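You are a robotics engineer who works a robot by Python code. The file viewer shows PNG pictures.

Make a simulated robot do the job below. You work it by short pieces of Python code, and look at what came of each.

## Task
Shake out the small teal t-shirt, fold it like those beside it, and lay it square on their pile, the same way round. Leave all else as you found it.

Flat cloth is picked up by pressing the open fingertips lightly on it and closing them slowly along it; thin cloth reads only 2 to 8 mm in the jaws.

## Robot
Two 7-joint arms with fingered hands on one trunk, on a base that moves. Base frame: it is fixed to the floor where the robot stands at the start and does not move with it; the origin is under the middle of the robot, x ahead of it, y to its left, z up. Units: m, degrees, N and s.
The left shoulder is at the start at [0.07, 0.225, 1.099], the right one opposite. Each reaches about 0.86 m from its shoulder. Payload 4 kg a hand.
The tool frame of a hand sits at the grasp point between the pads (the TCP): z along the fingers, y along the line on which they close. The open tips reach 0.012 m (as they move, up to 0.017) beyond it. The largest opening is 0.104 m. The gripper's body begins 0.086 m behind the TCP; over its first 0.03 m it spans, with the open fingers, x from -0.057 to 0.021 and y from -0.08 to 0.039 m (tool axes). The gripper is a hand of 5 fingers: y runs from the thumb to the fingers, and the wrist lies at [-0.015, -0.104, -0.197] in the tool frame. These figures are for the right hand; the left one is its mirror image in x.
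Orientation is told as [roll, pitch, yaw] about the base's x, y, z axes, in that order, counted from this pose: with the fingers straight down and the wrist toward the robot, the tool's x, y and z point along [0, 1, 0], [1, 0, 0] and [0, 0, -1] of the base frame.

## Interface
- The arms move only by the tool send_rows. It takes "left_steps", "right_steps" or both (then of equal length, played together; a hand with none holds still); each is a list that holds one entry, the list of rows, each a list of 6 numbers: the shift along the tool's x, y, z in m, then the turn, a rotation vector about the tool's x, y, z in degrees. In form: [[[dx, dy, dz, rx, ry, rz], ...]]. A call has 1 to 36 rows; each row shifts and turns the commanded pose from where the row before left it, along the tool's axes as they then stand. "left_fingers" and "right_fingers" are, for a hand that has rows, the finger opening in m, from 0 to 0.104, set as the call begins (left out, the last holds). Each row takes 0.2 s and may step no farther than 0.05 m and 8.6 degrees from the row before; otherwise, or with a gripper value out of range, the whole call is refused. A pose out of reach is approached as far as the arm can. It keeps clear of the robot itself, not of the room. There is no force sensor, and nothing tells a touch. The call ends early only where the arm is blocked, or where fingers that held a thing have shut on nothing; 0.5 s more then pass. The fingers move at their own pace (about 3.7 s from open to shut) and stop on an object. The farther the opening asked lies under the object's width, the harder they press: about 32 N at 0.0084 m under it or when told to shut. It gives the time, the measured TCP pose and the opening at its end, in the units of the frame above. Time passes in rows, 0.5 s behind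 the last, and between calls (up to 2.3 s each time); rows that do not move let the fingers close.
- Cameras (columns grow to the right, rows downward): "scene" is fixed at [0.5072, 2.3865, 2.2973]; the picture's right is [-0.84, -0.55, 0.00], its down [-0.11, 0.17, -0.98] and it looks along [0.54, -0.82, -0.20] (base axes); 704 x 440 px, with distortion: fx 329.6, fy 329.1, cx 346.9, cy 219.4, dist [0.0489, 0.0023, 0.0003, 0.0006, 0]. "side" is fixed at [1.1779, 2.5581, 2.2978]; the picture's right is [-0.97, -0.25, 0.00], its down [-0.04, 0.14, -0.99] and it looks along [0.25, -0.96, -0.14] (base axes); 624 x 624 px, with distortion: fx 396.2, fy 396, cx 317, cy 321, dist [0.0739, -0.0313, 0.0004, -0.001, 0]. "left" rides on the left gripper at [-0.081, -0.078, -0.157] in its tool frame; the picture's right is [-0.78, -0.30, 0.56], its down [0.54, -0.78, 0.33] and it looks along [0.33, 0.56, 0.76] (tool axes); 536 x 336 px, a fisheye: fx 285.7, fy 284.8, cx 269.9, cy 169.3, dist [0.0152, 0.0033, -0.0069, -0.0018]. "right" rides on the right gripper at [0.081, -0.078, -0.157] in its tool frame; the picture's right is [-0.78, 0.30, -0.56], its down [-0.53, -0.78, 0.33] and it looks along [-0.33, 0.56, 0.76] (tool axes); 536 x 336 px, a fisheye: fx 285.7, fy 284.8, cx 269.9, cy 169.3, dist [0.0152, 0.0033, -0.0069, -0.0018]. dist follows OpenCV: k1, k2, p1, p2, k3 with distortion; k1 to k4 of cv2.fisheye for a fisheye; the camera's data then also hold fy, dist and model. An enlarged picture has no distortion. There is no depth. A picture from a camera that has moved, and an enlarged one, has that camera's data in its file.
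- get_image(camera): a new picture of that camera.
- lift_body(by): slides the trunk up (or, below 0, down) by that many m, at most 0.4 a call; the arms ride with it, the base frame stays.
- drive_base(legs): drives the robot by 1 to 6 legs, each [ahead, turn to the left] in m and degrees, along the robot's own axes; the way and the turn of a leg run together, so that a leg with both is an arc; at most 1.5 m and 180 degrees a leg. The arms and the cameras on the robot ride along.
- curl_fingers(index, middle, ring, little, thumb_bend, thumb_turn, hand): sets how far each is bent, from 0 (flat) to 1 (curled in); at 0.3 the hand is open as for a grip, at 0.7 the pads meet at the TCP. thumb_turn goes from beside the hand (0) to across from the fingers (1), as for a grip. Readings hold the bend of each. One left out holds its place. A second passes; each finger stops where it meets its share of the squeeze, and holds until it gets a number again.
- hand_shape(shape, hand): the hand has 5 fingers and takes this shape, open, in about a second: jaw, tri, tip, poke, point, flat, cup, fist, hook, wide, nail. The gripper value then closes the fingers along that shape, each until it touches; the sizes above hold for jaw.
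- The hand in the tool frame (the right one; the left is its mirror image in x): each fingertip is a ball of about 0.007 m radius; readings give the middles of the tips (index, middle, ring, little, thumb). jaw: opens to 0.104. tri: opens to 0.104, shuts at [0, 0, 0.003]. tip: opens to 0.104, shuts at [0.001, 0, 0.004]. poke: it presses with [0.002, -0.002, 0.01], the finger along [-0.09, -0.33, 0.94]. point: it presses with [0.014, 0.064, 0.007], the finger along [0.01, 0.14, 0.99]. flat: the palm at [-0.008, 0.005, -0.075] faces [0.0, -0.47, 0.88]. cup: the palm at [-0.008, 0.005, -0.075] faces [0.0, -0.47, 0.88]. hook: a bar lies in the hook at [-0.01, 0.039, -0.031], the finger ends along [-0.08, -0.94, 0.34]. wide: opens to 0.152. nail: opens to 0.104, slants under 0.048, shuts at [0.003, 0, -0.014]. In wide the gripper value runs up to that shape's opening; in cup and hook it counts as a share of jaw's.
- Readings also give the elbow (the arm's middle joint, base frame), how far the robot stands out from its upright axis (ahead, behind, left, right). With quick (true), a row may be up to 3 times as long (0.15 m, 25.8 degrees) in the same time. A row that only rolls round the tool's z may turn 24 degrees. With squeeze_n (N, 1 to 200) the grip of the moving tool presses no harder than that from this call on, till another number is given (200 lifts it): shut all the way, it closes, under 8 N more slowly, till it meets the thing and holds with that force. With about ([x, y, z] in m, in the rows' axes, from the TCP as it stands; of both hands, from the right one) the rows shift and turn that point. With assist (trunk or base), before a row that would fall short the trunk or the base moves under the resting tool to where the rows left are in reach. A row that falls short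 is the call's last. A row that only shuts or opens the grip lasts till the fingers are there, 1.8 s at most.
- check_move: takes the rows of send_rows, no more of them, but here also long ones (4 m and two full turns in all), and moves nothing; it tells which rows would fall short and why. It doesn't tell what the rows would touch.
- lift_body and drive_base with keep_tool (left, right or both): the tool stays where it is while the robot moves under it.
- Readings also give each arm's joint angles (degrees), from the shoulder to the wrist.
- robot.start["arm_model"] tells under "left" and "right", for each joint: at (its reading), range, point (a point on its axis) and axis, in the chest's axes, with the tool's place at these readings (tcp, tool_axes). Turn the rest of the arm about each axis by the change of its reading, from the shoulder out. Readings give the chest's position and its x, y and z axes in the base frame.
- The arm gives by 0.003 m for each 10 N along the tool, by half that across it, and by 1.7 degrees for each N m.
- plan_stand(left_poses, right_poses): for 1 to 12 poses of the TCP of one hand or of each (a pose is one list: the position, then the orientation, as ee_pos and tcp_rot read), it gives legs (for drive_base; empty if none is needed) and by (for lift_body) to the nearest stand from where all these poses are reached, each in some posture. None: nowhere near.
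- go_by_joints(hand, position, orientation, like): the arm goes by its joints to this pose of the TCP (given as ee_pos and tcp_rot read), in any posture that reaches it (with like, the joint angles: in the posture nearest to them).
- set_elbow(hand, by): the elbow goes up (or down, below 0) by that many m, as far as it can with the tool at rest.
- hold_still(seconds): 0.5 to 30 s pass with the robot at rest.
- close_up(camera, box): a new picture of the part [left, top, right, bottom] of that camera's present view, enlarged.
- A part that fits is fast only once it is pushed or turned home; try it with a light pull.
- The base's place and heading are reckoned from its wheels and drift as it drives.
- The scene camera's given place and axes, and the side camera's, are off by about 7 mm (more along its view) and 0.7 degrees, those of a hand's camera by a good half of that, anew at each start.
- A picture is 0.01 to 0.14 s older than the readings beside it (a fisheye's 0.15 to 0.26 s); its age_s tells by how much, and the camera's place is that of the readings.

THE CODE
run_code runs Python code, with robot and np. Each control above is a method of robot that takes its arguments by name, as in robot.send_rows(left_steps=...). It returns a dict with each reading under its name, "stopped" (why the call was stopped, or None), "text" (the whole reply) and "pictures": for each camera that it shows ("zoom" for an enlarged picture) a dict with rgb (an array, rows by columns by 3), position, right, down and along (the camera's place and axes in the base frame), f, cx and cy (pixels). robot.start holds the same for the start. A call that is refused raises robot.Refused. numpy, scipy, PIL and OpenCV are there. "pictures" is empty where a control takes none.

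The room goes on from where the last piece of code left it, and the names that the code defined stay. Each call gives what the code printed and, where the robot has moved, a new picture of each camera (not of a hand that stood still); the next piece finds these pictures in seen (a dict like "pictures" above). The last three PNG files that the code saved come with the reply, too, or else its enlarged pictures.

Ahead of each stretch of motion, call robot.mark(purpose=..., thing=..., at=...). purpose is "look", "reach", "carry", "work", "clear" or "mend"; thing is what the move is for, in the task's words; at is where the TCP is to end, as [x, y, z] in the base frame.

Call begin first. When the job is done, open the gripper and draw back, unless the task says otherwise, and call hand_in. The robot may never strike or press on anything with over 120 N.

Request:
begin()

```text
The code runs in /workdir/runs/start0.
clock: 0.0
left_ee_pos: [0.4268, 0.3672, 1.0054]
left_tcp_rot: [0.0, 0.0, 0.2]
left_finger_gap: 0.1036
left_shape: jaw
left_bend: [0.3, 0.3, 0.3, 0.3, 0.3, 0.97]
left_fingertips: [[-0.0061, 0.0587, 0.0032], [0.0107, 0.0595, 0.0041], [0.0278, 0.0594, -0.0002], [0.0426, 0.0573, -0.019], [-0.0001, -0.0594, 0.0022]]
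left_joint angles: [20.5, 79.4, 7.8, 128.6, 76.3, -89.5, 36.5]
left_elbow: [0.109, 0.55, 1.052]
right_ee_pos: [0.5444, -0.0305, 0.9433]
right_tcp_rot: [0.0, 0.0, 0.0]
right_finger_gap: 0.1037
right_shape: jaw
right_bend: [0.3, 0.3, 0.3, 0.3, 0.3, 0.97]
right_fingertips: [[0.0062, 0.0583, 0.0033], [-0.0116, 0.059, 0.0038], [-0.0279, 0.0591, -0.0004], [-0.0436, 0.0577, -0.0191], [0.0001, -0.059, 0.0019]]
right_joint angles: [77.1, 22.0, -67.6, 107.0, -134.1, 100.9, -108.8]
right_elbow: [0.377, -0.332, 1.037]
trunk travel left (down, up): [-0.594, 0.346]
robot x, y, heading: [0.0012, 0.0007, 0.1]
stands out: [0.62, 0.27, 0.62, 0.4]
chest position: [0.0002, 0.0002, 1.0992]
chest axes: [[1.0, 0.0, -0.0002], [0.0, 1.0, -0.0002], [0.0002, 0.0002, 1.0]]
at 0 s; pictures: scene, right, left, side
```

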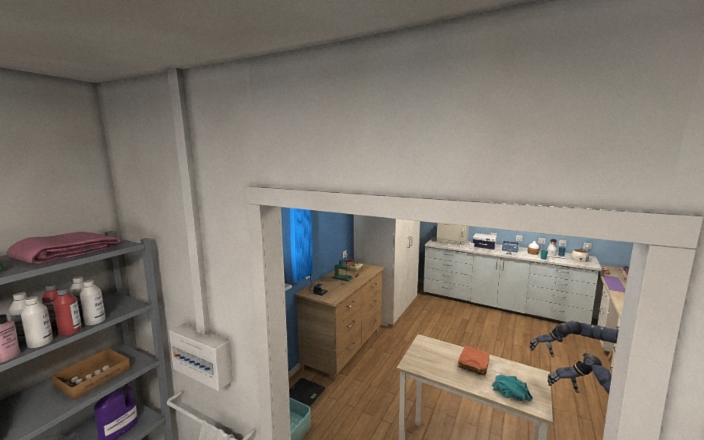

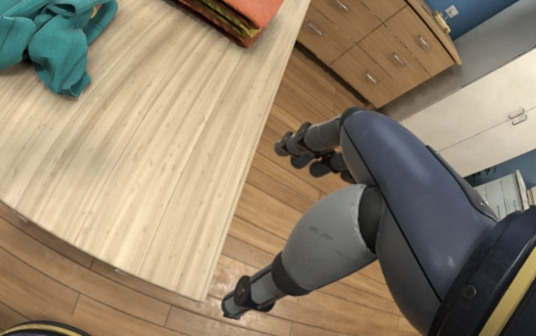

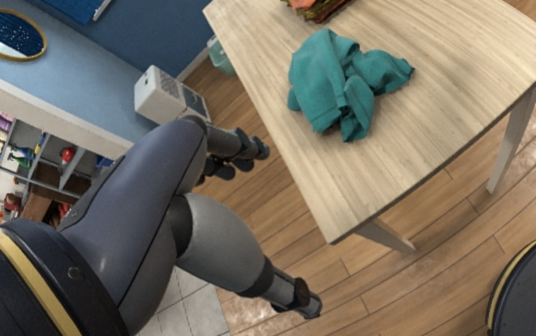

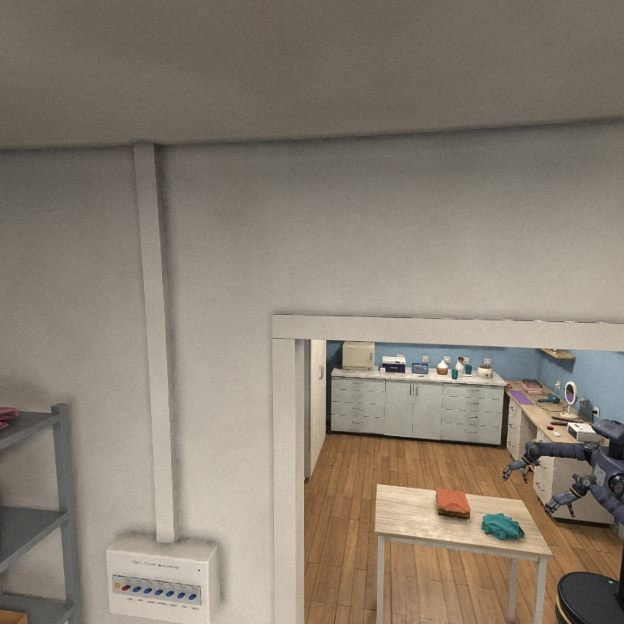

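```python
import numpy as np, cv2
from PIL import Image
print(robot.start.keys())
for k,v in robot.start['pictures'].items():
    print(k,{a:(b if a!='rgb' else b.shape) for a,b in v.items()})
print(robot.start['arm_model'])
z1=robot.close_up(camera='side',box=[420,470,540,560])
z2=robot.close_up(camera='scene',box=[440,330,560,415])
for z in (z1,z2):
    print({a:(b if a!='rgb' else b.shape) for a,b in z['pictures']['zoom'].items()})
```

```text
dict_keys(['stopped', 'text', 'clock', 'left_ee_pos', 'left_tcp_rot', 'left_finger_gap', 'left_shape', 'left_bend', 'left_fingertips', 'left_joint angles', 'left_elbow', 'right_ee_pos', 'right_tcp_rot', 'right_finger_gap', 'right_shape', 'right_bend', 'right_fingertips', 'right_joint angles', 'right_elbow', 'trunk travel left (down, up)', 'robot x, y, heading', 'stands out', 'chest position', 'chest axes', 'pictures', 'arm_model'])
scene {'position': array([0.5072, 2.3865, 2.2973]), 'right': array([-0.8357, -0.5492,  0.    ]), 'down': array([-0.1094,  0.1664, -0.98  ]), 'along': array([ 0.5382, -0.8189, -0.1991]), 'f': 329.6, 'cx': 346.9, 'cy': 219.4, 'fy': 329.1, 'dist': array([0.0489, 0.0023, 0.0003, 0.0006, 0.    ]), 'model': 'radial', 'age_s': 0.029, 'rgb': (440, 704, 3)}
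right {'position': array([0.4669, 0.0513, 1.1008]), 'right': array([ 0.2967, -0.7765,  0.5559]), 'down': array([-0.778 , -0.5341, -0.3308]), 'along': array([ 0.5537, -0.3345, -0.7626]), 'f': 285.7, 'cx': 269.9, 'cy': 169.3, 'fy': 284.8, 'dist': array([ 0.0152,  0.0033, -0.0069, -0.0018]), 'model': 'fisheye', 'age_s': 0.22, 'rgb': (336, 536, 3)}
left {'position': array([0.3487, 0.2858, 1.1617]), 'right': array([-0.2945, -0.7764, -0.5572]), 'down': array([-0.7789,  0.5328, -0.3309]), 'along': array([ 0.5538,  0.3365, -0.7617]), 'f': 285.7, 'cx': 269.9, 'cy': 169.3, 'fy': 284.8, 'dist': array([ 0.0152,  0.0033, -0.0069, -0.0018]), 'model': 'fisheye', 'age_s': 0.196, 'rgb': (336, 536, 3)}
side {'position': array([1.1779, 2.5581, 2.2978]), 'right': array([-0.9682, -0.2503,  0.    ]), 'down': array([-0.0356,  0.1377, -0.9898]), 'along': array([ 0.2478, -0.9583, -0.1422]), 'f': 396.2, 'cx': 317.0, 'cy': 321.0, 'fy': 396.0, 'dist': array([ 0.0739, -0.0313,  0.0004, -0.001 ,  0.    ]), 'model': 'radial', 'age_s': 0.046, 'rgb': (624, 624, 3)}
{'left': {'at': [20.47, 79.39, 7.84, 128.59, 76.34, -89.49, 36.52], 'range': [[-66.0, 170.0], [-23.0, 147.0], [-147.0, 147.0], [2.0, 144.0], [-164.0, 164.0], [-115.0, 115.0], [-172.0, 172.0]], 'point': [[0.0698, 0.1548, 0.0001], [0.0698, 0.2248, 0.0001], [0.0762, 0.3221, -0.0169], [0.1087, 0.5497, -0.0473], [0.185, 0.5065, 0.0032], [0.3218, 0.3814, 0.1036], [0.3549, 0.3815, 0.0597]], 'axis': [[0.0, -1.0, -0.0002], [0.9368, -0.0001, 0.3499], [-0.0644, -0.9829, 0.1723], [0.4684, -0.1822, -0.8645], [-0.6486, 0.5935, -0.4766], [-0.4723, -0.8048, -0.3594], [-0.6026, -0.0027, 0.798]], 'slides': [False, False, False, False, False, False, False], 'tcp': [0.4265, 0.3669, -0.0935], 'tool_axes': [[-0.0031, 1.0, 0.001], [1.0, 0.0031, 0.001], [0.001, 0.001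, -1.0]]}, 'right': {'at': [77.11, 22.01, -67.58, 107.01, -134.14, 100.91, -108.85], 'range': [[-66.0, 170.0], [-23.0, 147.0], [-147.0, 147.0], [2.0, 144.0], [-164.0, 164.0], [-115.0, 115.0], [-172.0, 172.0]], 'point': [[0.0698, -0.1552, 0.0001], [0.0698, -0.2252, 0.0], [0.1593, -0.2623, -0.0204], [0.3765, -0.3317, -0.0623], [0.4102, -0.2417, -0.0306], [0.4396, -0.0458, 0.0415], [0.4727, -0.0458, -0.0024]], 'axis': [[0.0, -1.0, -0.0002], [-0.223, 0.0001, -0.9748], [0.9038, -0.3747, -0.2068], [0.0668, -0.3537, 0.933], [0.1398, 0.9292, 0.3422], [-0.7556, 0.3235, -0.5696], [0.602, -0.0001, -0.7985]], 'slides': [False, False, False, False, False, False, False], 'tcp': [0.5441, -0.0308, -0.1557], 'tool_axes': [[0.0005, 1.0, 0.0002], [1.0, -0.0005, 0.0002], [0.0002, 0.0002, -1.0]]}}
{'position': array([1.1779, 2.5581, 2.2978]), 'right': array([-0.9682, -0.2503,  0.    ]), 'down': array([-0.0356,  0.1377, -0.9898]), 'along': array([ 0.2478, -0.9583, -0.1422]), 'f': 2112.7, 'cx': -536.6, 'cy': -697.2, 'age_s': 0.046, 'rgb': (624, 624, 3)}
{'position': array([0.5072, 2.3865, 2.2973]), 'right': array([-0.8357, -0.5492,  0.    ]), 'down': array([-0.1094,  0.1664, -0.98  ]), 'along': array([ 0.5382, -0.8189, -0.1991]), 'f': 1736.4, 'cx': -434.7, 'cy': -568.7, 'age_s': 0.029, 'rgb': (442, 704, 3)}
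at 0 s; pictures: 002_zoom.png, 003_zoom.png
```

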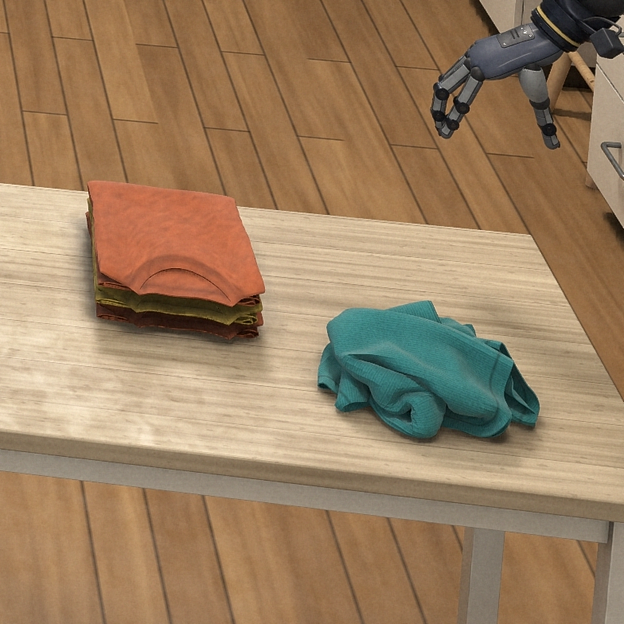

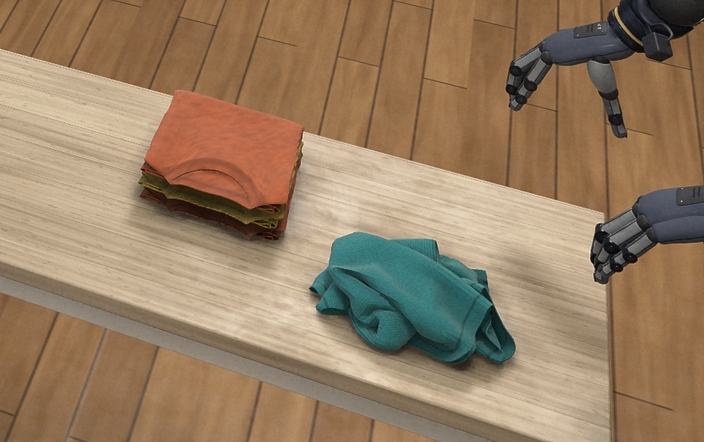

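```python
def ray(p,u,v):
    if p.get('model')=='fisheye':
        K=np.array([[p['f'],0,p['cx']],[0,p['fy'],p['cy']],[0,0,1.]])
        x,y=cv2.fisheye.undistortPoints(np.array([[[u,v]]],float),K,np.array(p['dist'],float))[0,0]
    elif p.get('model')=='radial':
        K=np.array([[p['f'],0,p['cx']],[0,p['fy'],p['cy']],[0,0,1.]])
        x,y=cv2.undistortPoints(np.array([[[u,v]]],float),K,np.array(p['dist'],float))[0,0]
    else:
        x=(u-p['cx'])/p['f']; y=(v-p['cy'])/p.get('fy',p['f'])
    d=x*np.array(p['right'])+y*np.array(p['down'])+np.array(p['along'])
    return np.array(p['position'],float), d/np.linalg.norm(d)
def onz(p,u,v,z):
    o,d=ray(p,u,v); t=(z-o[2])/d[2]; return o+t*d
def tri(*obs):
    A=np.zeros((3,3));b=np.zeros(3);rs=[]
    for p,u,v in obs:
        o,d=ray(p,u,v);M=np.eye(3)-np.outer(d,d);A+=M;b+=M@o;rs.append((o,d))
    X=np.linalg.solve(A,b)
    return X,[float(np.linalg.norm(np.cross(X-o,d))) for o,d in rs]
def proj(p,X):
    X=np.atleast_2d(np.array(X,float))-np.array(p['position'])
    c=np.stack([X@np.array(p['right']),X@np.array(p['down']),X@np.array(p['along'])],1)
    if p.get('model')=='fisheye':
        r=np.hypot(c[:,0],c[:,1]);th=np.arctan2(r,c[:,2]);k=p['dist']
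        td=th*(1+k[0]*th**2+k[1]*th**4+k[2]*th**6+k[3]*th**8)
        s=td/np.maximum(r,1e-9)
        return np.stack([p['f']*c[:,0]*s+p['cx'],p['fy']*c[:,1]*s+p['cy']],1)
    x=c[:,0]/c[:,2];y=c[:,1]/c[:,2]
    if p.get('model')=='radial':
        k1,k2,p1,p2,k3=p['dist'];r2=x*x+y*y;s=1+k1*r2+k2*r2**2+k3*r2**3
        x,y=x*s+2*p1*x*y+p2*(r2+2*x*x),y*s+p1*(r2+2*y*y)+2*p2*x*y
    return np.stack([p['f']*x+p['cx'],p.get('fy',p['f'])*y+p['cy']],1)
def zoom(cam,box): return robot.close_up(camera=cam,box=[int(b) for b in box])['pictures']['zoom']
S0=robot.start['pictures']
za=zoom('side',[360,460,560,624]); zb=zoom('scene',[385,320,565,440]); zc=zoom('side',[425,480,485,530])
```

```text
at 0 s; pictures: 004_zoom.png, 005_zoom.png, 006_zoom.png
```

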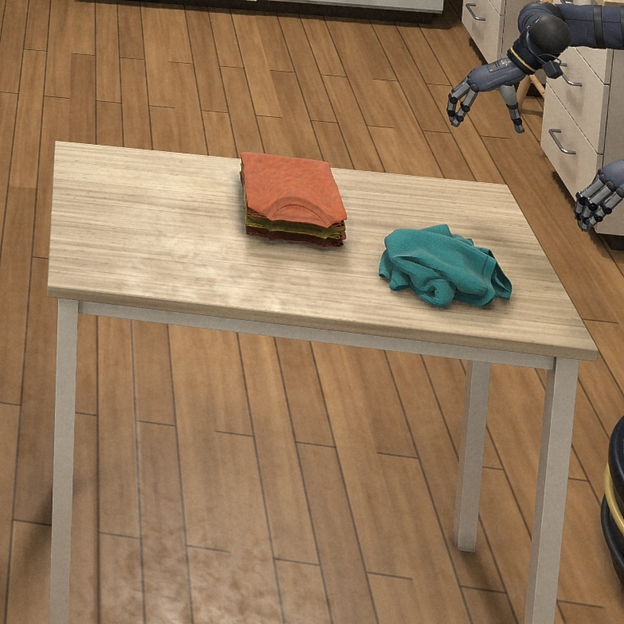

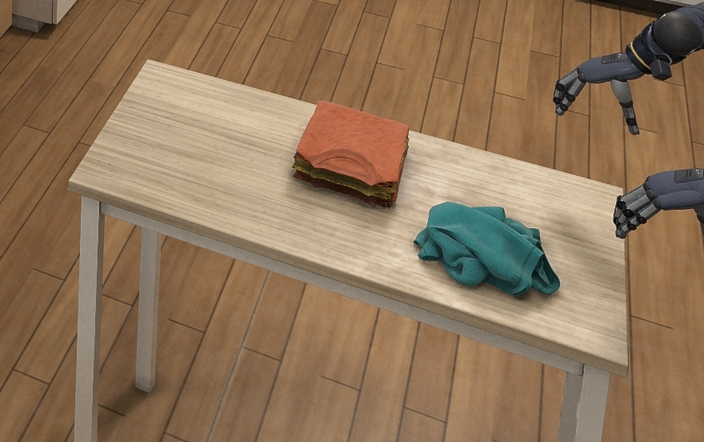

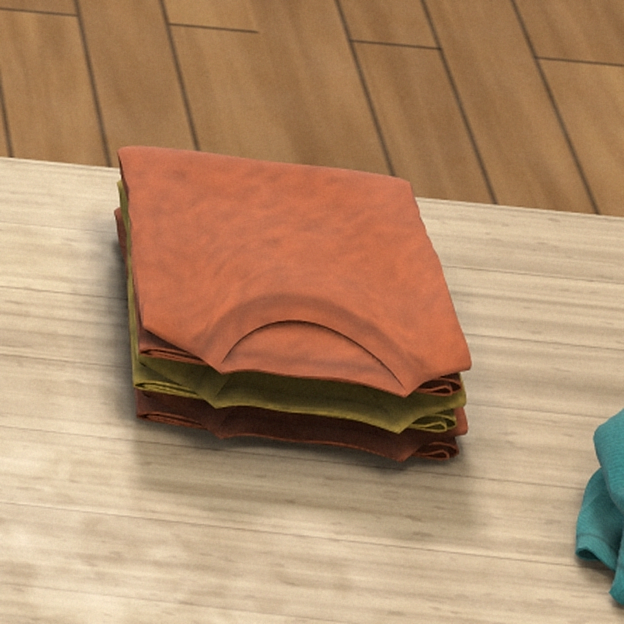

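```python
for n,a,b in [('FL',(55,141),(148,60)),('NL',(48,287),(69,181)),('NR',(598,351),(628,364)),('FR',(508,184),(623,188))]:
    print(n,tri((za,*a),(zb,*b)))
print('FR',tri((za,508,184),(zb,623,188),(S0['right'],205,300)))
print('NR',tri((za,598,351),(zb,628,364),(S0['left'],331,243)))
print('NL',tri((za,48,287),(zb,69,181),(S0['left'],205,11)))
Z1=z1['pictures']['zoom'];Z2=z2['pictures']['zoom']
for n,a,b in [('pile far left',(89,182),(177,91)),('pile far right',(234,198),(303,126)),('pile near r',(265,291),(285,203)),('near l',(100,270),(145,159))]:
    print(n,tri((Z1,*a),(Z2,*b)))
zl=zoom('left',[250,0,450,160]); zr=zoom('right',[0,0,300,150]); zd=zoom('scene',[452,340,500,380])
```

```text
FL (array([ 1.43394517, -0.1413857 ,  0.74017378]), [0.00647205872278154, 0.006472058722781994])
NL (array([1.39105484, 0.38372799, 0.75272837]), [0.0062800926694460395, 0.006280092669445572])
NR (array([0.44651669, 0.29233099, 0.73656418]), [0.005606713082755699, 0.005606713082755877])
FR (array([ 0.47972155, -0.21927083,  0.7359089 ]), [0.00537367227008351, 0.005373672270083861])
FR (array([ 0.49655363, -0.06401458,  0.82238857]), [0.021441156943828768, 0.018108422269533433, 0.009792618993648198])
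NR (array([0.45925187, 0.3921221 , 0.80571498]), [0.01898694854696739, 0.013209383141685002, 0.010344529321263006])
NL (array([1.37004658, 0.45835181, 0.79944608]), [0.013203119428795226, 0.016768295957295426, 0.014770354944483843])
pile far left (array([ 1.03324877, -0.08249122,  0.80403444]), [0.005896867320435246, 0.005896867320435392])
pile far right (array([ 0.8572086 , -0.09017611,  0.80455877]), [0.006270045638297868, 0.006270045638297896])
pile near r (array([0.84193015, 0.11163237, 0.80667887]), [0.005232385781909174, 0.00523238578190922])
near l (array([1.02705049, 0.1143999 , 0.80521273]), [0.005296993130998583, 0.005296993130998685])
at 0 s; pictures: 007_zoom.png, 008_zoom.png, 009_zoom.png
```

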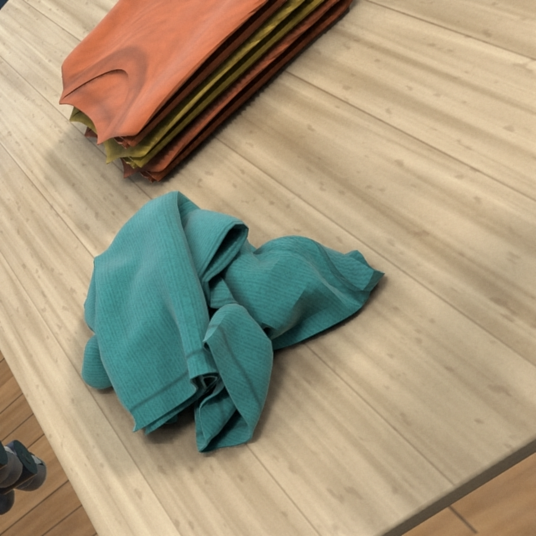

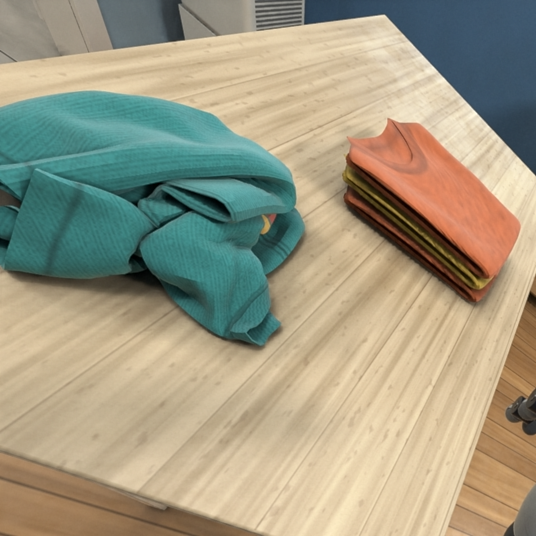

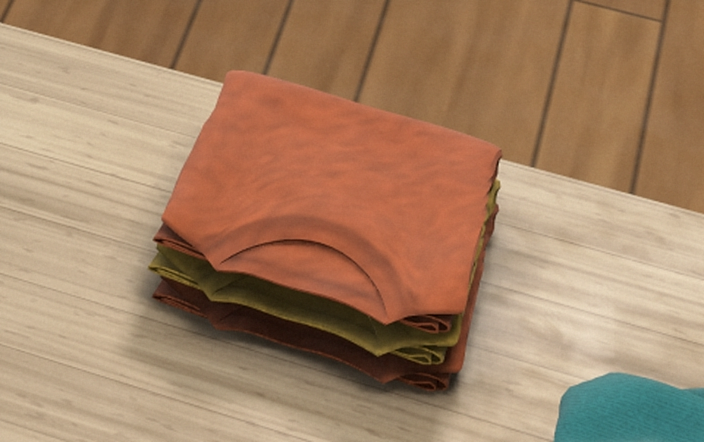

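```python
print(tri((zl,98,141),(zr,348,138)),tri((zl,60,102),(zr,389,118)),tri((zl,384,274),(zr,280,323)),tri((S0['left'],205,11),(zr,385,15)))
ze=zoom('left',[280,190,400,290]); zf=zoom('right',[150,240,260,336]); zg=zoom('left',[440,20,536,140])
```

```text
(array([0.85671817, 0.25122155, 0.86309692]), [0.0017125748003372163, 0.0017125748003372586]) (array([0.95383733, 0.25549339, 0.86280812]), [0.0028863632104699456, 0.002886363210469545]) (array([0.61808276, 0.1664104 , 0.81851046]), [0.015058011094697689, 0.015058011094697609]) (array([1.32628591, 0.45988484, 0.81100823]), [0.006892659478268885, 0.006892659478268731])
at 0 s; pictures: 010_zoom.png, 011_zoom.png, 012_zoom.png
```

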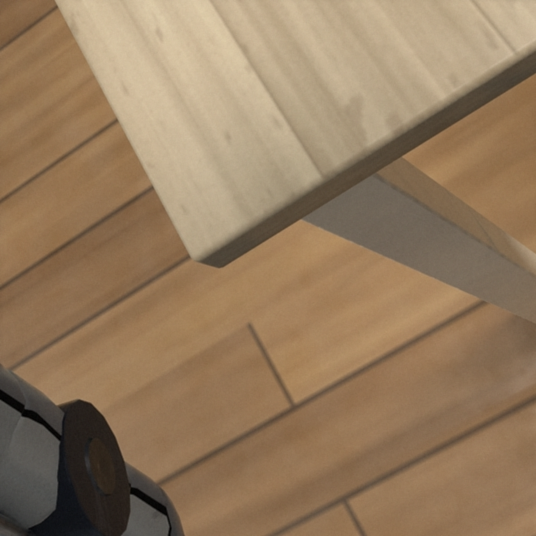

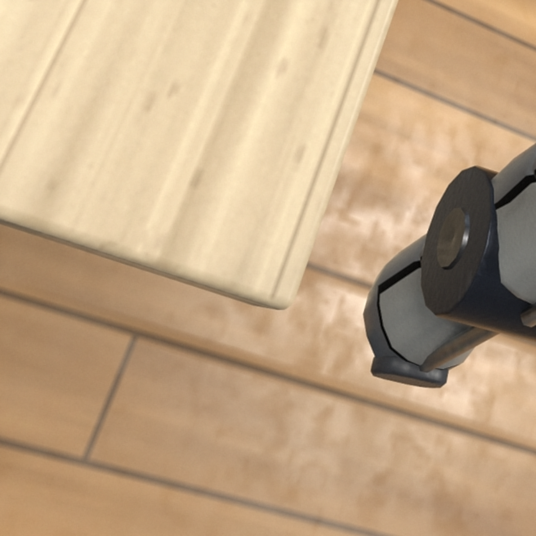

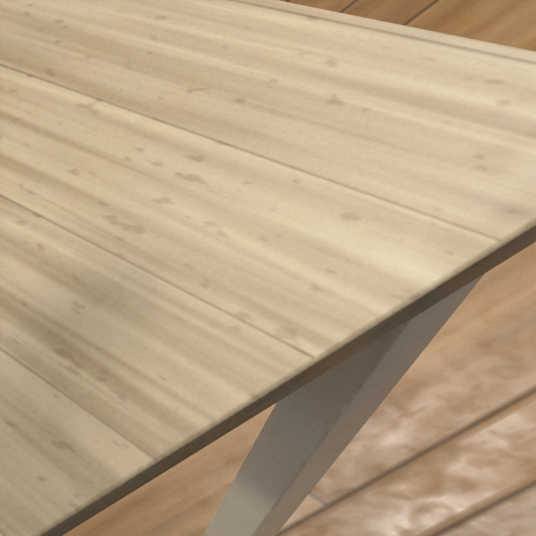

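```python
zh=zoom('side',[495,450,585,530]); zi=zoom('scene',[520,325,600,400]); zj=zoom('side',[475,500,535,550])
```

```text
at 0 s; pictures: 013_zoom.png, 014_zoom.png, 015_zoom.png
```

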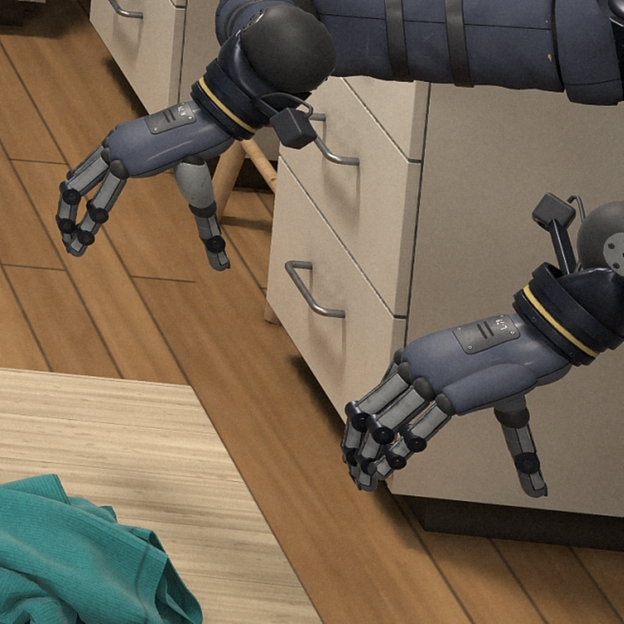

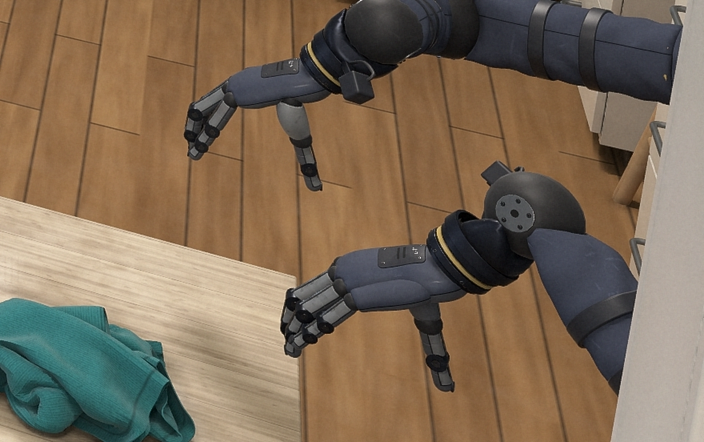

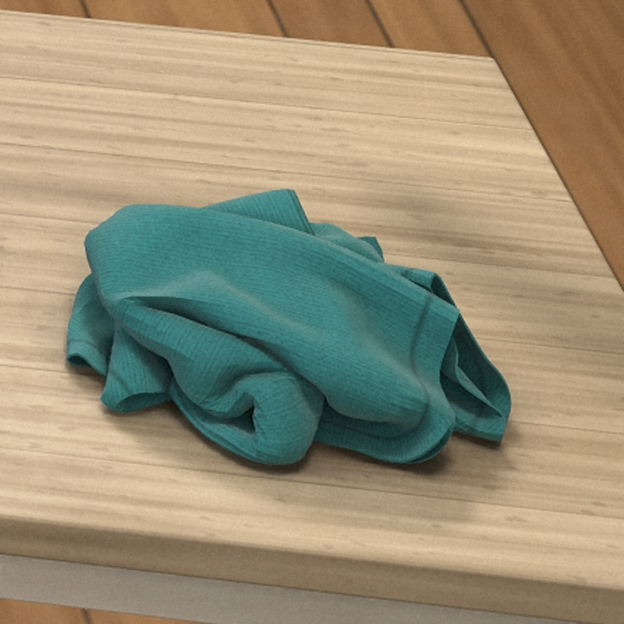

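```python
from scipy.spatial.transform import Rotation as Rot
from scipy.optimize import least_squares
R0=np.array([[0,1,0],[1,0,0],[0,0,-1.]]).T  # columns tool axes
def Rtool(rpy): return Rot.from_euler('xyz',rpy,degrees=True).as_matrix()@R0
def tips(rd,h): return np.array(rd[h+'_ee_pos'])+np.array(rd[h+'_fingertips'])@Rtool(rd[h+'_tcp_rot']).T
def corr(p,c,hand=False,Rh=None):
    q=dict(p); 
    Rm=Rot.from_rotvec(c[:3] if Rh is None else Rh@c[:3]).as_matrix()
    for k in('right','down','along'): q[k]=Rm@np.array(p[k])
    q['position']=np.array(p['position'])+(c[3:] if Rh is None else Rh@c[3:])
    return q
st=robot.start
TR=tips(st,'right');TL=tips(st,'left')
RH={'left':Rtool(st['left_tcp_rot']),'right':Rtool(st['right_tcp_rot']),'side':None,'scene':None}
OBS=[('side',zh,(220,262),'rt'),('side',zh,(536,488),'lt'),('scene',zi,(314,184),'rt'),('scene',zi,(445,384),'lt'),('side',zh,(76,248),'ri'),('scene',zi,(195,153),'ri'),
('side',za,(55,141),'FL'),('side',za,(48,287),'NL'),('side',za,(598,351),'NR'),('side',za,(508,184),'FR'),('side',zh,(189,384),'FR'),('scene',zi,(299,277),'FR'),
('scene',zb,(148,60),'FL'),('scene',zb,(69,181),'NL'),('scene',zb,(628,364),'NR'),('scene',zb,(623,188),'FR'),
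('left',ze,(192,259),'NR'),('right',zf,(289,305),'FR'),('right',zr,(385,15),'NL'),('left',S0['left'],(204,11),'NL'),
('left',zl,(98,141),'c1'),('right',zr,(348,138),'c1'),('left',zl,(60,102),'c2'),('right',zr,(389,118),'c2'),
('side',zc,(405,396),'c1'),('side',zc,(221,373),'c2'),('scene',zd,(387,324),'c1'),('scene',zd,(216,270),'c2'),
('side',zc,(411,181),'p1'),('scene',zd,(501,149),'p1'),('right',zr,(489,277),'p1'),
('side',zc,(120,149),'p2'),('scene',zd,(229,71),'p2'),('right',zr,(520,224),'p2'),
('side',zc,(471,368),'p3'),('scene',zd,(465,313),'p3'),('left',zl,(136,135),'p3'),
('side',zc,(143,327),'p4'),('scene',zd,(162,219),'p4'),('left',zl,(62,66),'p4'),('right',zr,(418,124),'p4')]
free=['c1','c2','p1','p2','p3','p4']
cams=['side','scene','left','right']
def unpack(x):
    C={c:x[6*i:6*i+6] for i,c in enumerate(cams)}
    cx,cy,z,a,L,W=x[24:30]
    e1=np.array([np.cos(a),np.sin(a),0]);e2=np.array([-np.sin(a),np.cos(a),0]);c=np.array([cx,cy,z])
    P={'FL':c+e1*L/2-e2*W/2,'NL':c+e1*L/2+e2*W/2,'NR':c-e1*L/2+e2*W/2,'FR':c-e1*L/2-e2*W/2,'rt':TR[4],'lt':TL[4],'ri':TR[0]}
    for i,n in enumerate(free):P[n]=x[30+3*i:33+3*i]
    return C,P
def res(x):
    C,P=unpack(x);r=[]
    for c,p,uv,n in OBS:
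        q=corr(p,C[c],Rh=RH[c]);e=(proj(q,P[n])[0]-uv)
        d=np.linalg.norm(P[n]-q['position'])
        r+=list(e/p['f']*d/0.002)
    for c in cams:
        s=(0.7,0.008) if RH[c] is None else (0.4,0.004)
        r+=list(C[c][:3]/np.radians(s[0]))+list(C[c][3:]/s[1])
    return np.array(r)
x0=np.r_[np.zeros(24),[0.9,0.2,0.8,0.08,0.9,0.45],np.tile([0.9,0.2,0.86],6)]
sol=least_squares(res,x0,loss='soft_l1');C,P=unpack(sol.x)
np.set_printoptions(precision=4,suppress=True,linewidth=150)
for c in cams:print(c,np.degrees(C[c][:3]),C[c][3:])
for n in P:print(n,P[n])
print(sol.x[24:30]);print(np.round(sol.fun[:2*len(OBS)].reshape(-1,2).T,1))
```

```text
side [ 0.3845  0.1442 -0.4688] [-0.0006 -0.0036  0.0076]
scene [ 0.5796 -0.087   0.1683] [-0.0015 -0.0054 -0.003 ]
left [-0.2297  0.3762  0.0469] [0.003  0.0004 0.001 ]
right [ 0.2514 -0.2152 -0.0881] [-0.0014  0.0013  0.0013]
FL [ 1.3951 -0.0037  0.7994]
NL [1.3617 0.4739 0.7994]
NR [0.4564 0.4105 0.7994]
FR [ 0.4899 -0.0671  0.7994]
rt [ 0.4854 -0.0304  0.9414]
lt [0.3674 0.3669 1.0032]
ri [ 0.6027 -0.0243  0.94  ]
c1 [0.87   0.256  0.8531]
c2 [0.9693 0.2601 0.8537]
p1 [0.846  0.043  0.8589]
p2 [1.0161 0.0493 0.8594]
p3 [0.8317 0.2301 0.8587]
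p4 [1.0094 0.2372 0.8585]
[0.9258 0.2034 0.7994 0.0699 0.9075 0.4787]
[[-0.5 -0.1 -0.4  0.   0.6  0.3  0.2 -0.5  0.5 -1.3  1.3 -1.9  0.1  0.3  0.5  0.1 -0.2  0.3 -0.  -0.2  0.1  0.  -0.3 -0.3  0.  -0.4 -0.2  0.2 -0.3
   0.4  0.1 -0.5  0.4 -0.5  0.5 -0.5  0.1  0.4 -0.2  0.3  0.5]
 [-0.3 -0.2  0.1 -1.   0.6  1.3  0.1 -0.3 -0.8  0.4  0.6 -0.5 -0.2  0.1  1.2  0.1 -0.2 -0.   0.1 -0.4  1.4  0.1  0.5  0.3 -0.4 -0.4 -0.6 -0.5  0.1
   0.1 -0.1 -0.3 -0.1  0.1  0.1  0.  -0.2  0.9  0.6 -0.5 -0.4]]
at 0 s; pictures: none, as the robot has not moved
```

```python
CAL={c:C[c].copy() for c in cams}
ZT=0.7994
zk=zoom('right',[130,0,290,55]); zm=zoom('left',[275,0,360,35]); zn=zoom('scene',[456,358,492,378])
```

```text
at 0 s; pictures: 016_zoom.png, 017_zoom.png, 018_zoom.png
```

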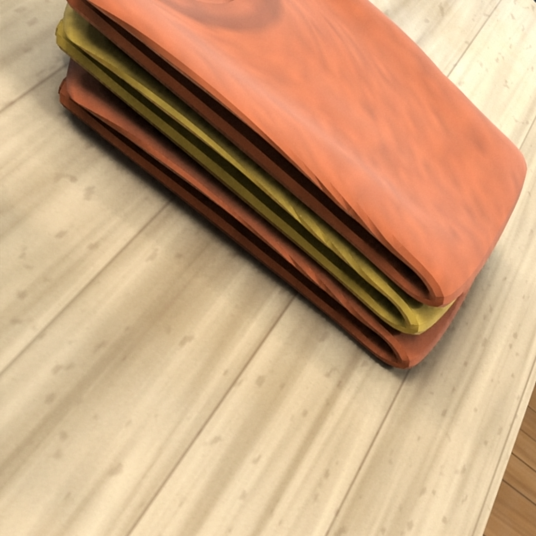

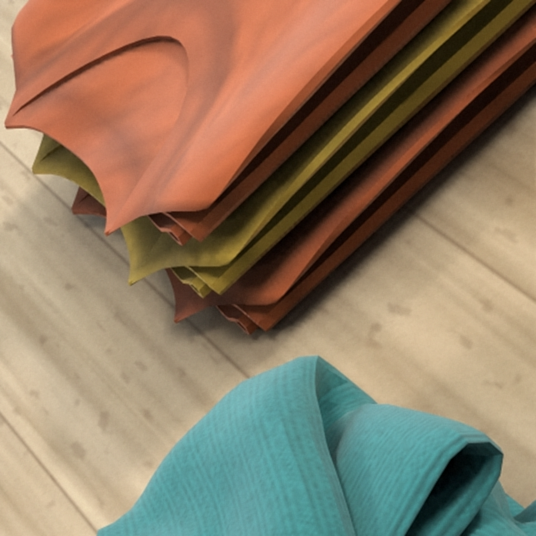

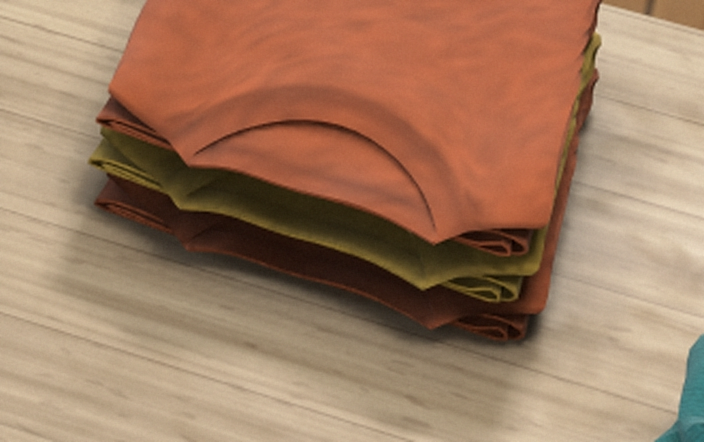

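```python
zo=zoom('left',[282,22,420,148]); zp=zoom('right',[0,0,130,110]); zq=zoom('scene',[487,368,539,406])
```

```text
at 0 s; pictures: 019_zoom.png, 020_zoom.png, 021_zoom.png
```

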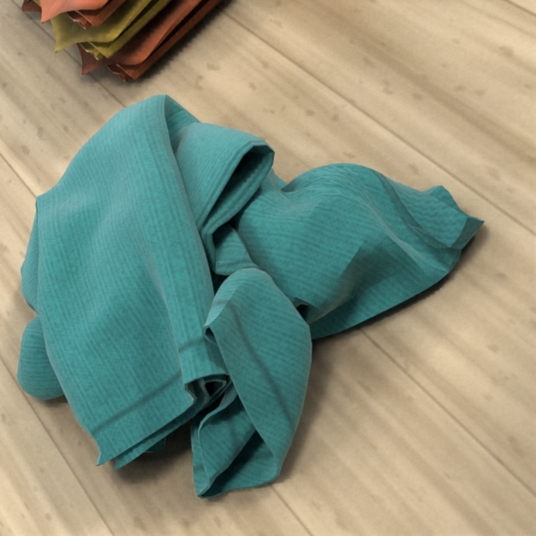

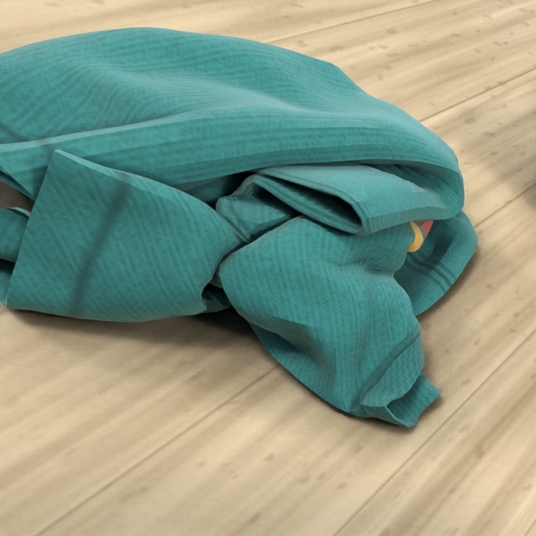

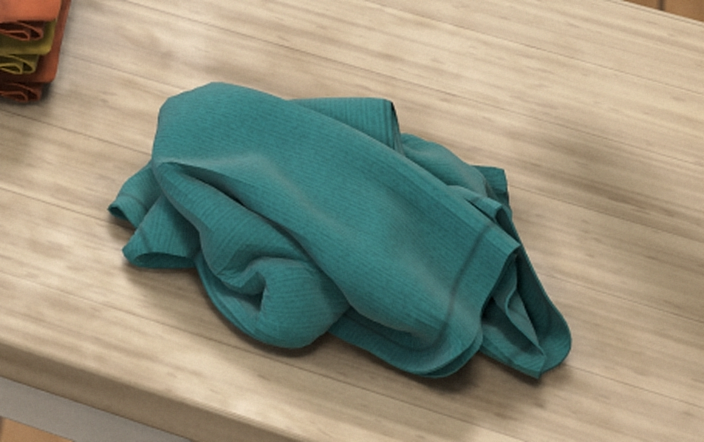

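```python
def cal(p,cam,rd=None):
    if cam in('side','scene'): return corr(p,CAL[cam])
    return corr(p,CAL[cam],Rh=Rtool(rd[cam+'_tcp_rot']))
Zo=cal(zo,'left',st);Zp=cal(zp,'right',st);Zq=cal(zq,'scene');Zj=cal(zj,'side');Zr=cal(zr,'right',st)
print('B',tri((Zo,205,328),(Zp,55,150)),tri((Zo,205,328),(Zp,55,150),(Zq,501,204),(Zj,436,273)))
print('A',tri((Zo,188,385),(Zq,520,243),(Zj,458,311)))
print('sleeve tip',tri((Zo,483,221),(Zp,440,392)))
print('loop',tri((Zo,273,152),(Zp,364,233),(Zq,392,100)))
print('hem low',tri((Zo,198,497),(Zq,541,376),(Zj,501,441)))
print('hem left',tri((Zo,98,463),(Zq,440,376),(Zj,420,462)))
print('far cuffs',tri((Zq,109,208),(Zj,67,360)),tri((Zq,130,264),(Zj,115,412)))
print('top',tri((Zo,165,97),(Zq,215,82),(Zj,130,205)))
zs=zoom('left',[315,70,385,148]); zt=zoom('right',[0,0,60,75])
```

```text
B (array([0.5993, 0.2815, 0.8706]), [0.0011359117813182205, 0.0011359117813184581]) (array([0.5999, 0.2812, 0.8708]), [0.0017497496734821005, 0.0007299116840565258, 0.0006016131201852862, 0.0008318716937641186])
A (array([0.5899, 0.2972, 0.8611]), [0.0028819784404649842, 0.0017680883557928619, 0.0026354517939923636])
sleeve tip (array([0.6256, 0.1679, 0.8075]), [0.013038660180305838, 0.01303866018030572])
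loop (array([0.6584, 0.2196, 0.8674]), [0.0019252603096967505, 0.0012852669124357268, 0.003155308284708881])
hem low (array([0.5729, 0.3231, 0.8085]), [0.0002791914723338492, 0.0011311353373328799, 0.0010439340820749903])
hem left (array([0.618 , 0.3549, 0.8113]), [0.0010789638565986345, 0.002553925447894512, 0.0018534031147370606])
far cuffs (array([0.785 , 0.3076, 0.8069]), [0.0001153606174866999, 0.00011536061748651638]) (array([0.7667, 0.3483, 0.8077]), [0.0003954621522739995, 0.00039546215227420655])
top (array([0.7457, 0.2344, 0.8555]), [0.0011790165764798688, 0.0012408767500381426, 0.001098588009163911])
at 0 s; pictures: 022_zoom.png, 023_zoom.png
```

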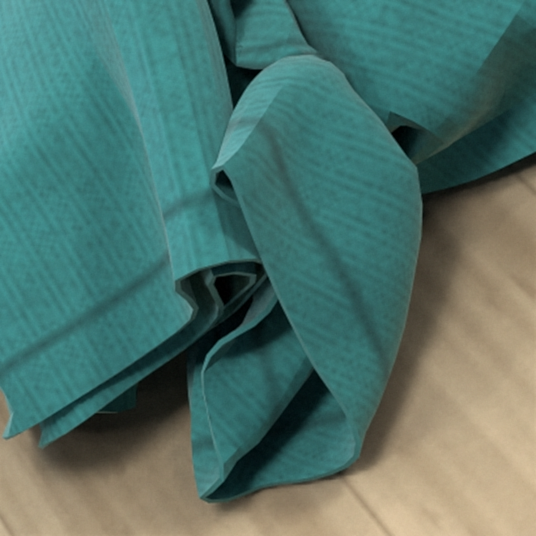

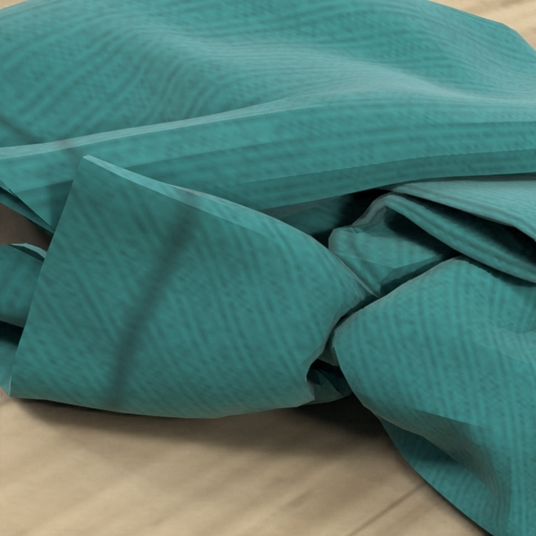

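```python
zu=zoom('side',[464,400,624,624]); zv=zoom('scene',[480,240,660,440]); zw=zoom('side',[300,380,624,624])
```

```text
at 0 s; pictures: 024_zoom.png, 025_zoom.png, 026_zoom.png
```

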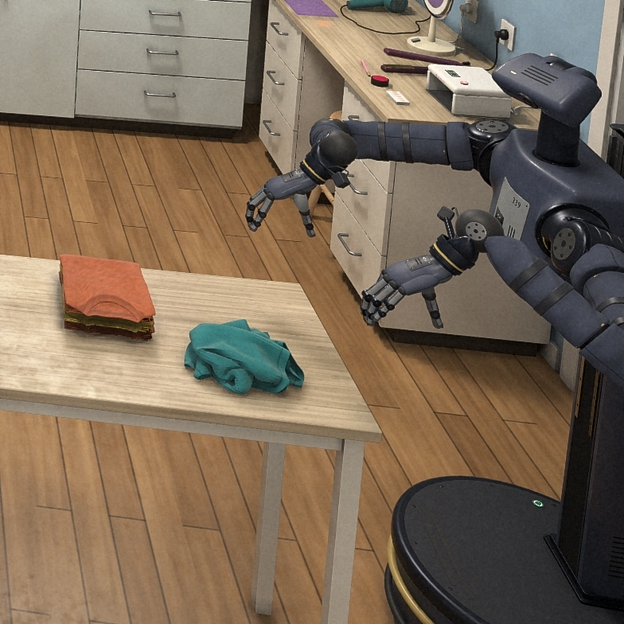

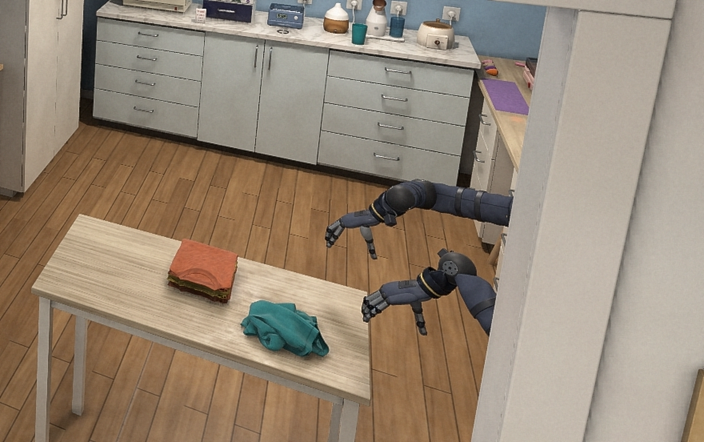

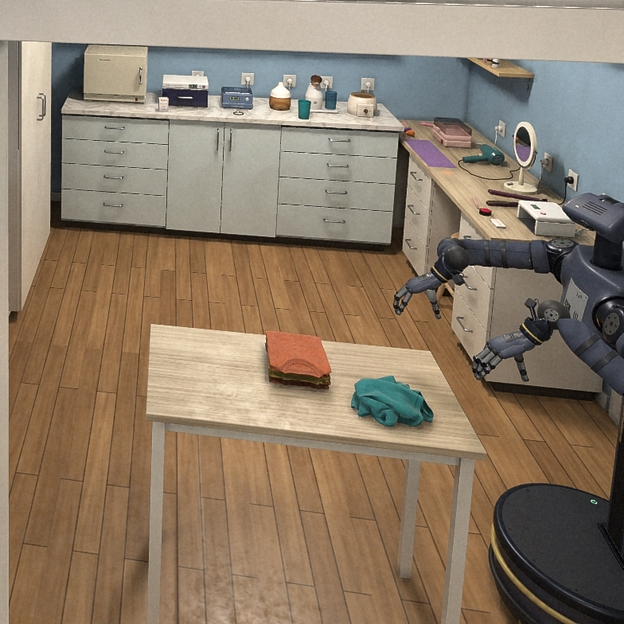

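```python
Zu=cal(zu,'side');Zw=cal(zw,'side');Zv=cal(zv,'scene')
for n,p,uv,z in [('desk bottom corner',Zu,(392,340),0),('desk bottom wall',Zu,(548,362),0),('desk far',Zw,(405,262),0.05),('leg FR',Zu,(264,612),0),('leg FL',Zv,(78,414),0),('counter',Zw,(390,250),0),('wardrobe',Zw,(20,315),0),
   ('base front',Zu,(392,520),0.25),('base right',Zu,(470,478),0.25),('base front',Zu,(392,520),0.3),('base right',Zu,(470,478),0.3),('desk top corner',Zu,(393,121),0.75),('wall',Zw,(610,420),0),('stool',Zu,(318,218),0.0)]:
    print(n,onz(p,*uv,z))
im=zu['rgb'].copy()
for zz,col in((0.0,(255,0,0)),(0.25,(0,255,0))):
  for a in np.radians(np.arange(0,360,5)):
    u=proj(Zu,[0.27*np.cos(a),0.27*np.sin(a),zz])[0];cv2.circle(im,(int(u[0]),int(u[1])),1,col,-1)
for zz in np.arange(0.2,1.3,0.1):
    for xx,col in ((0,(255,255,0)),(0.1,(0,255,255)),(0.2,(255,0,255))):
        u=proj(Zu,[xx,0,zz])[0];cv2.circle(im,(int(u[0]),int(u[1])),2,col,-1)
Image.fromarray(im).save('a.png')
print(robot.plan_stand(left_poses=[[0.55,0.40,0.81,0,0,90],[0.45,0.0,0.81,0,0,90],[0.86,0.24,0.87,0,0,90]],right_poses=[[0.80,0.40,0.81,0,0,90],[0.9,0.0,0.9,0,0,90],[0.99,0.24,0.87,0,0,90]]))
```

```text
desk bottom corner [-0.0854 -1.1943  0.    ]
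desk bottom wall [-0.5187 -1.1926  0.    ]
desk far [ 0.0736 -2.3416  0.05  ]
leg FR [ 0.5211 -0.0164  0.    ]
leg FL [1.3517 0.0438 0.    ]
counter [ 0.1081 -2.603   0.    ]
wardrobe [ 2.2096 -1.279   0.    ]
base front [ 0.2583 -0.0697  0.25  ]
base right [ 0.0371 -0.256   0.25  ]
base front [ 0.2807 -0.0058  0.3   ]
base right [ 0.0648 -0.1876  0.3   ]
desk top corner [-0.0157 -1.1497  0.75  ]
wall [-0.512  -1.0864  0.    ]
stool [-0.0463 -1.9411  0.    ]
{'stopped': None, 'text': 'legs: [[0.0, -10.3], [0.8385, 0.0], [0.0, 100.3]]\nby: 0.3', 'legs': [[0.0, -10.3], [0.8385, 0.0], [0.0, 100.3]], 'by': 0.3, 'pictures': {}}
at 0 s; pictures: scene, side, a.png
```

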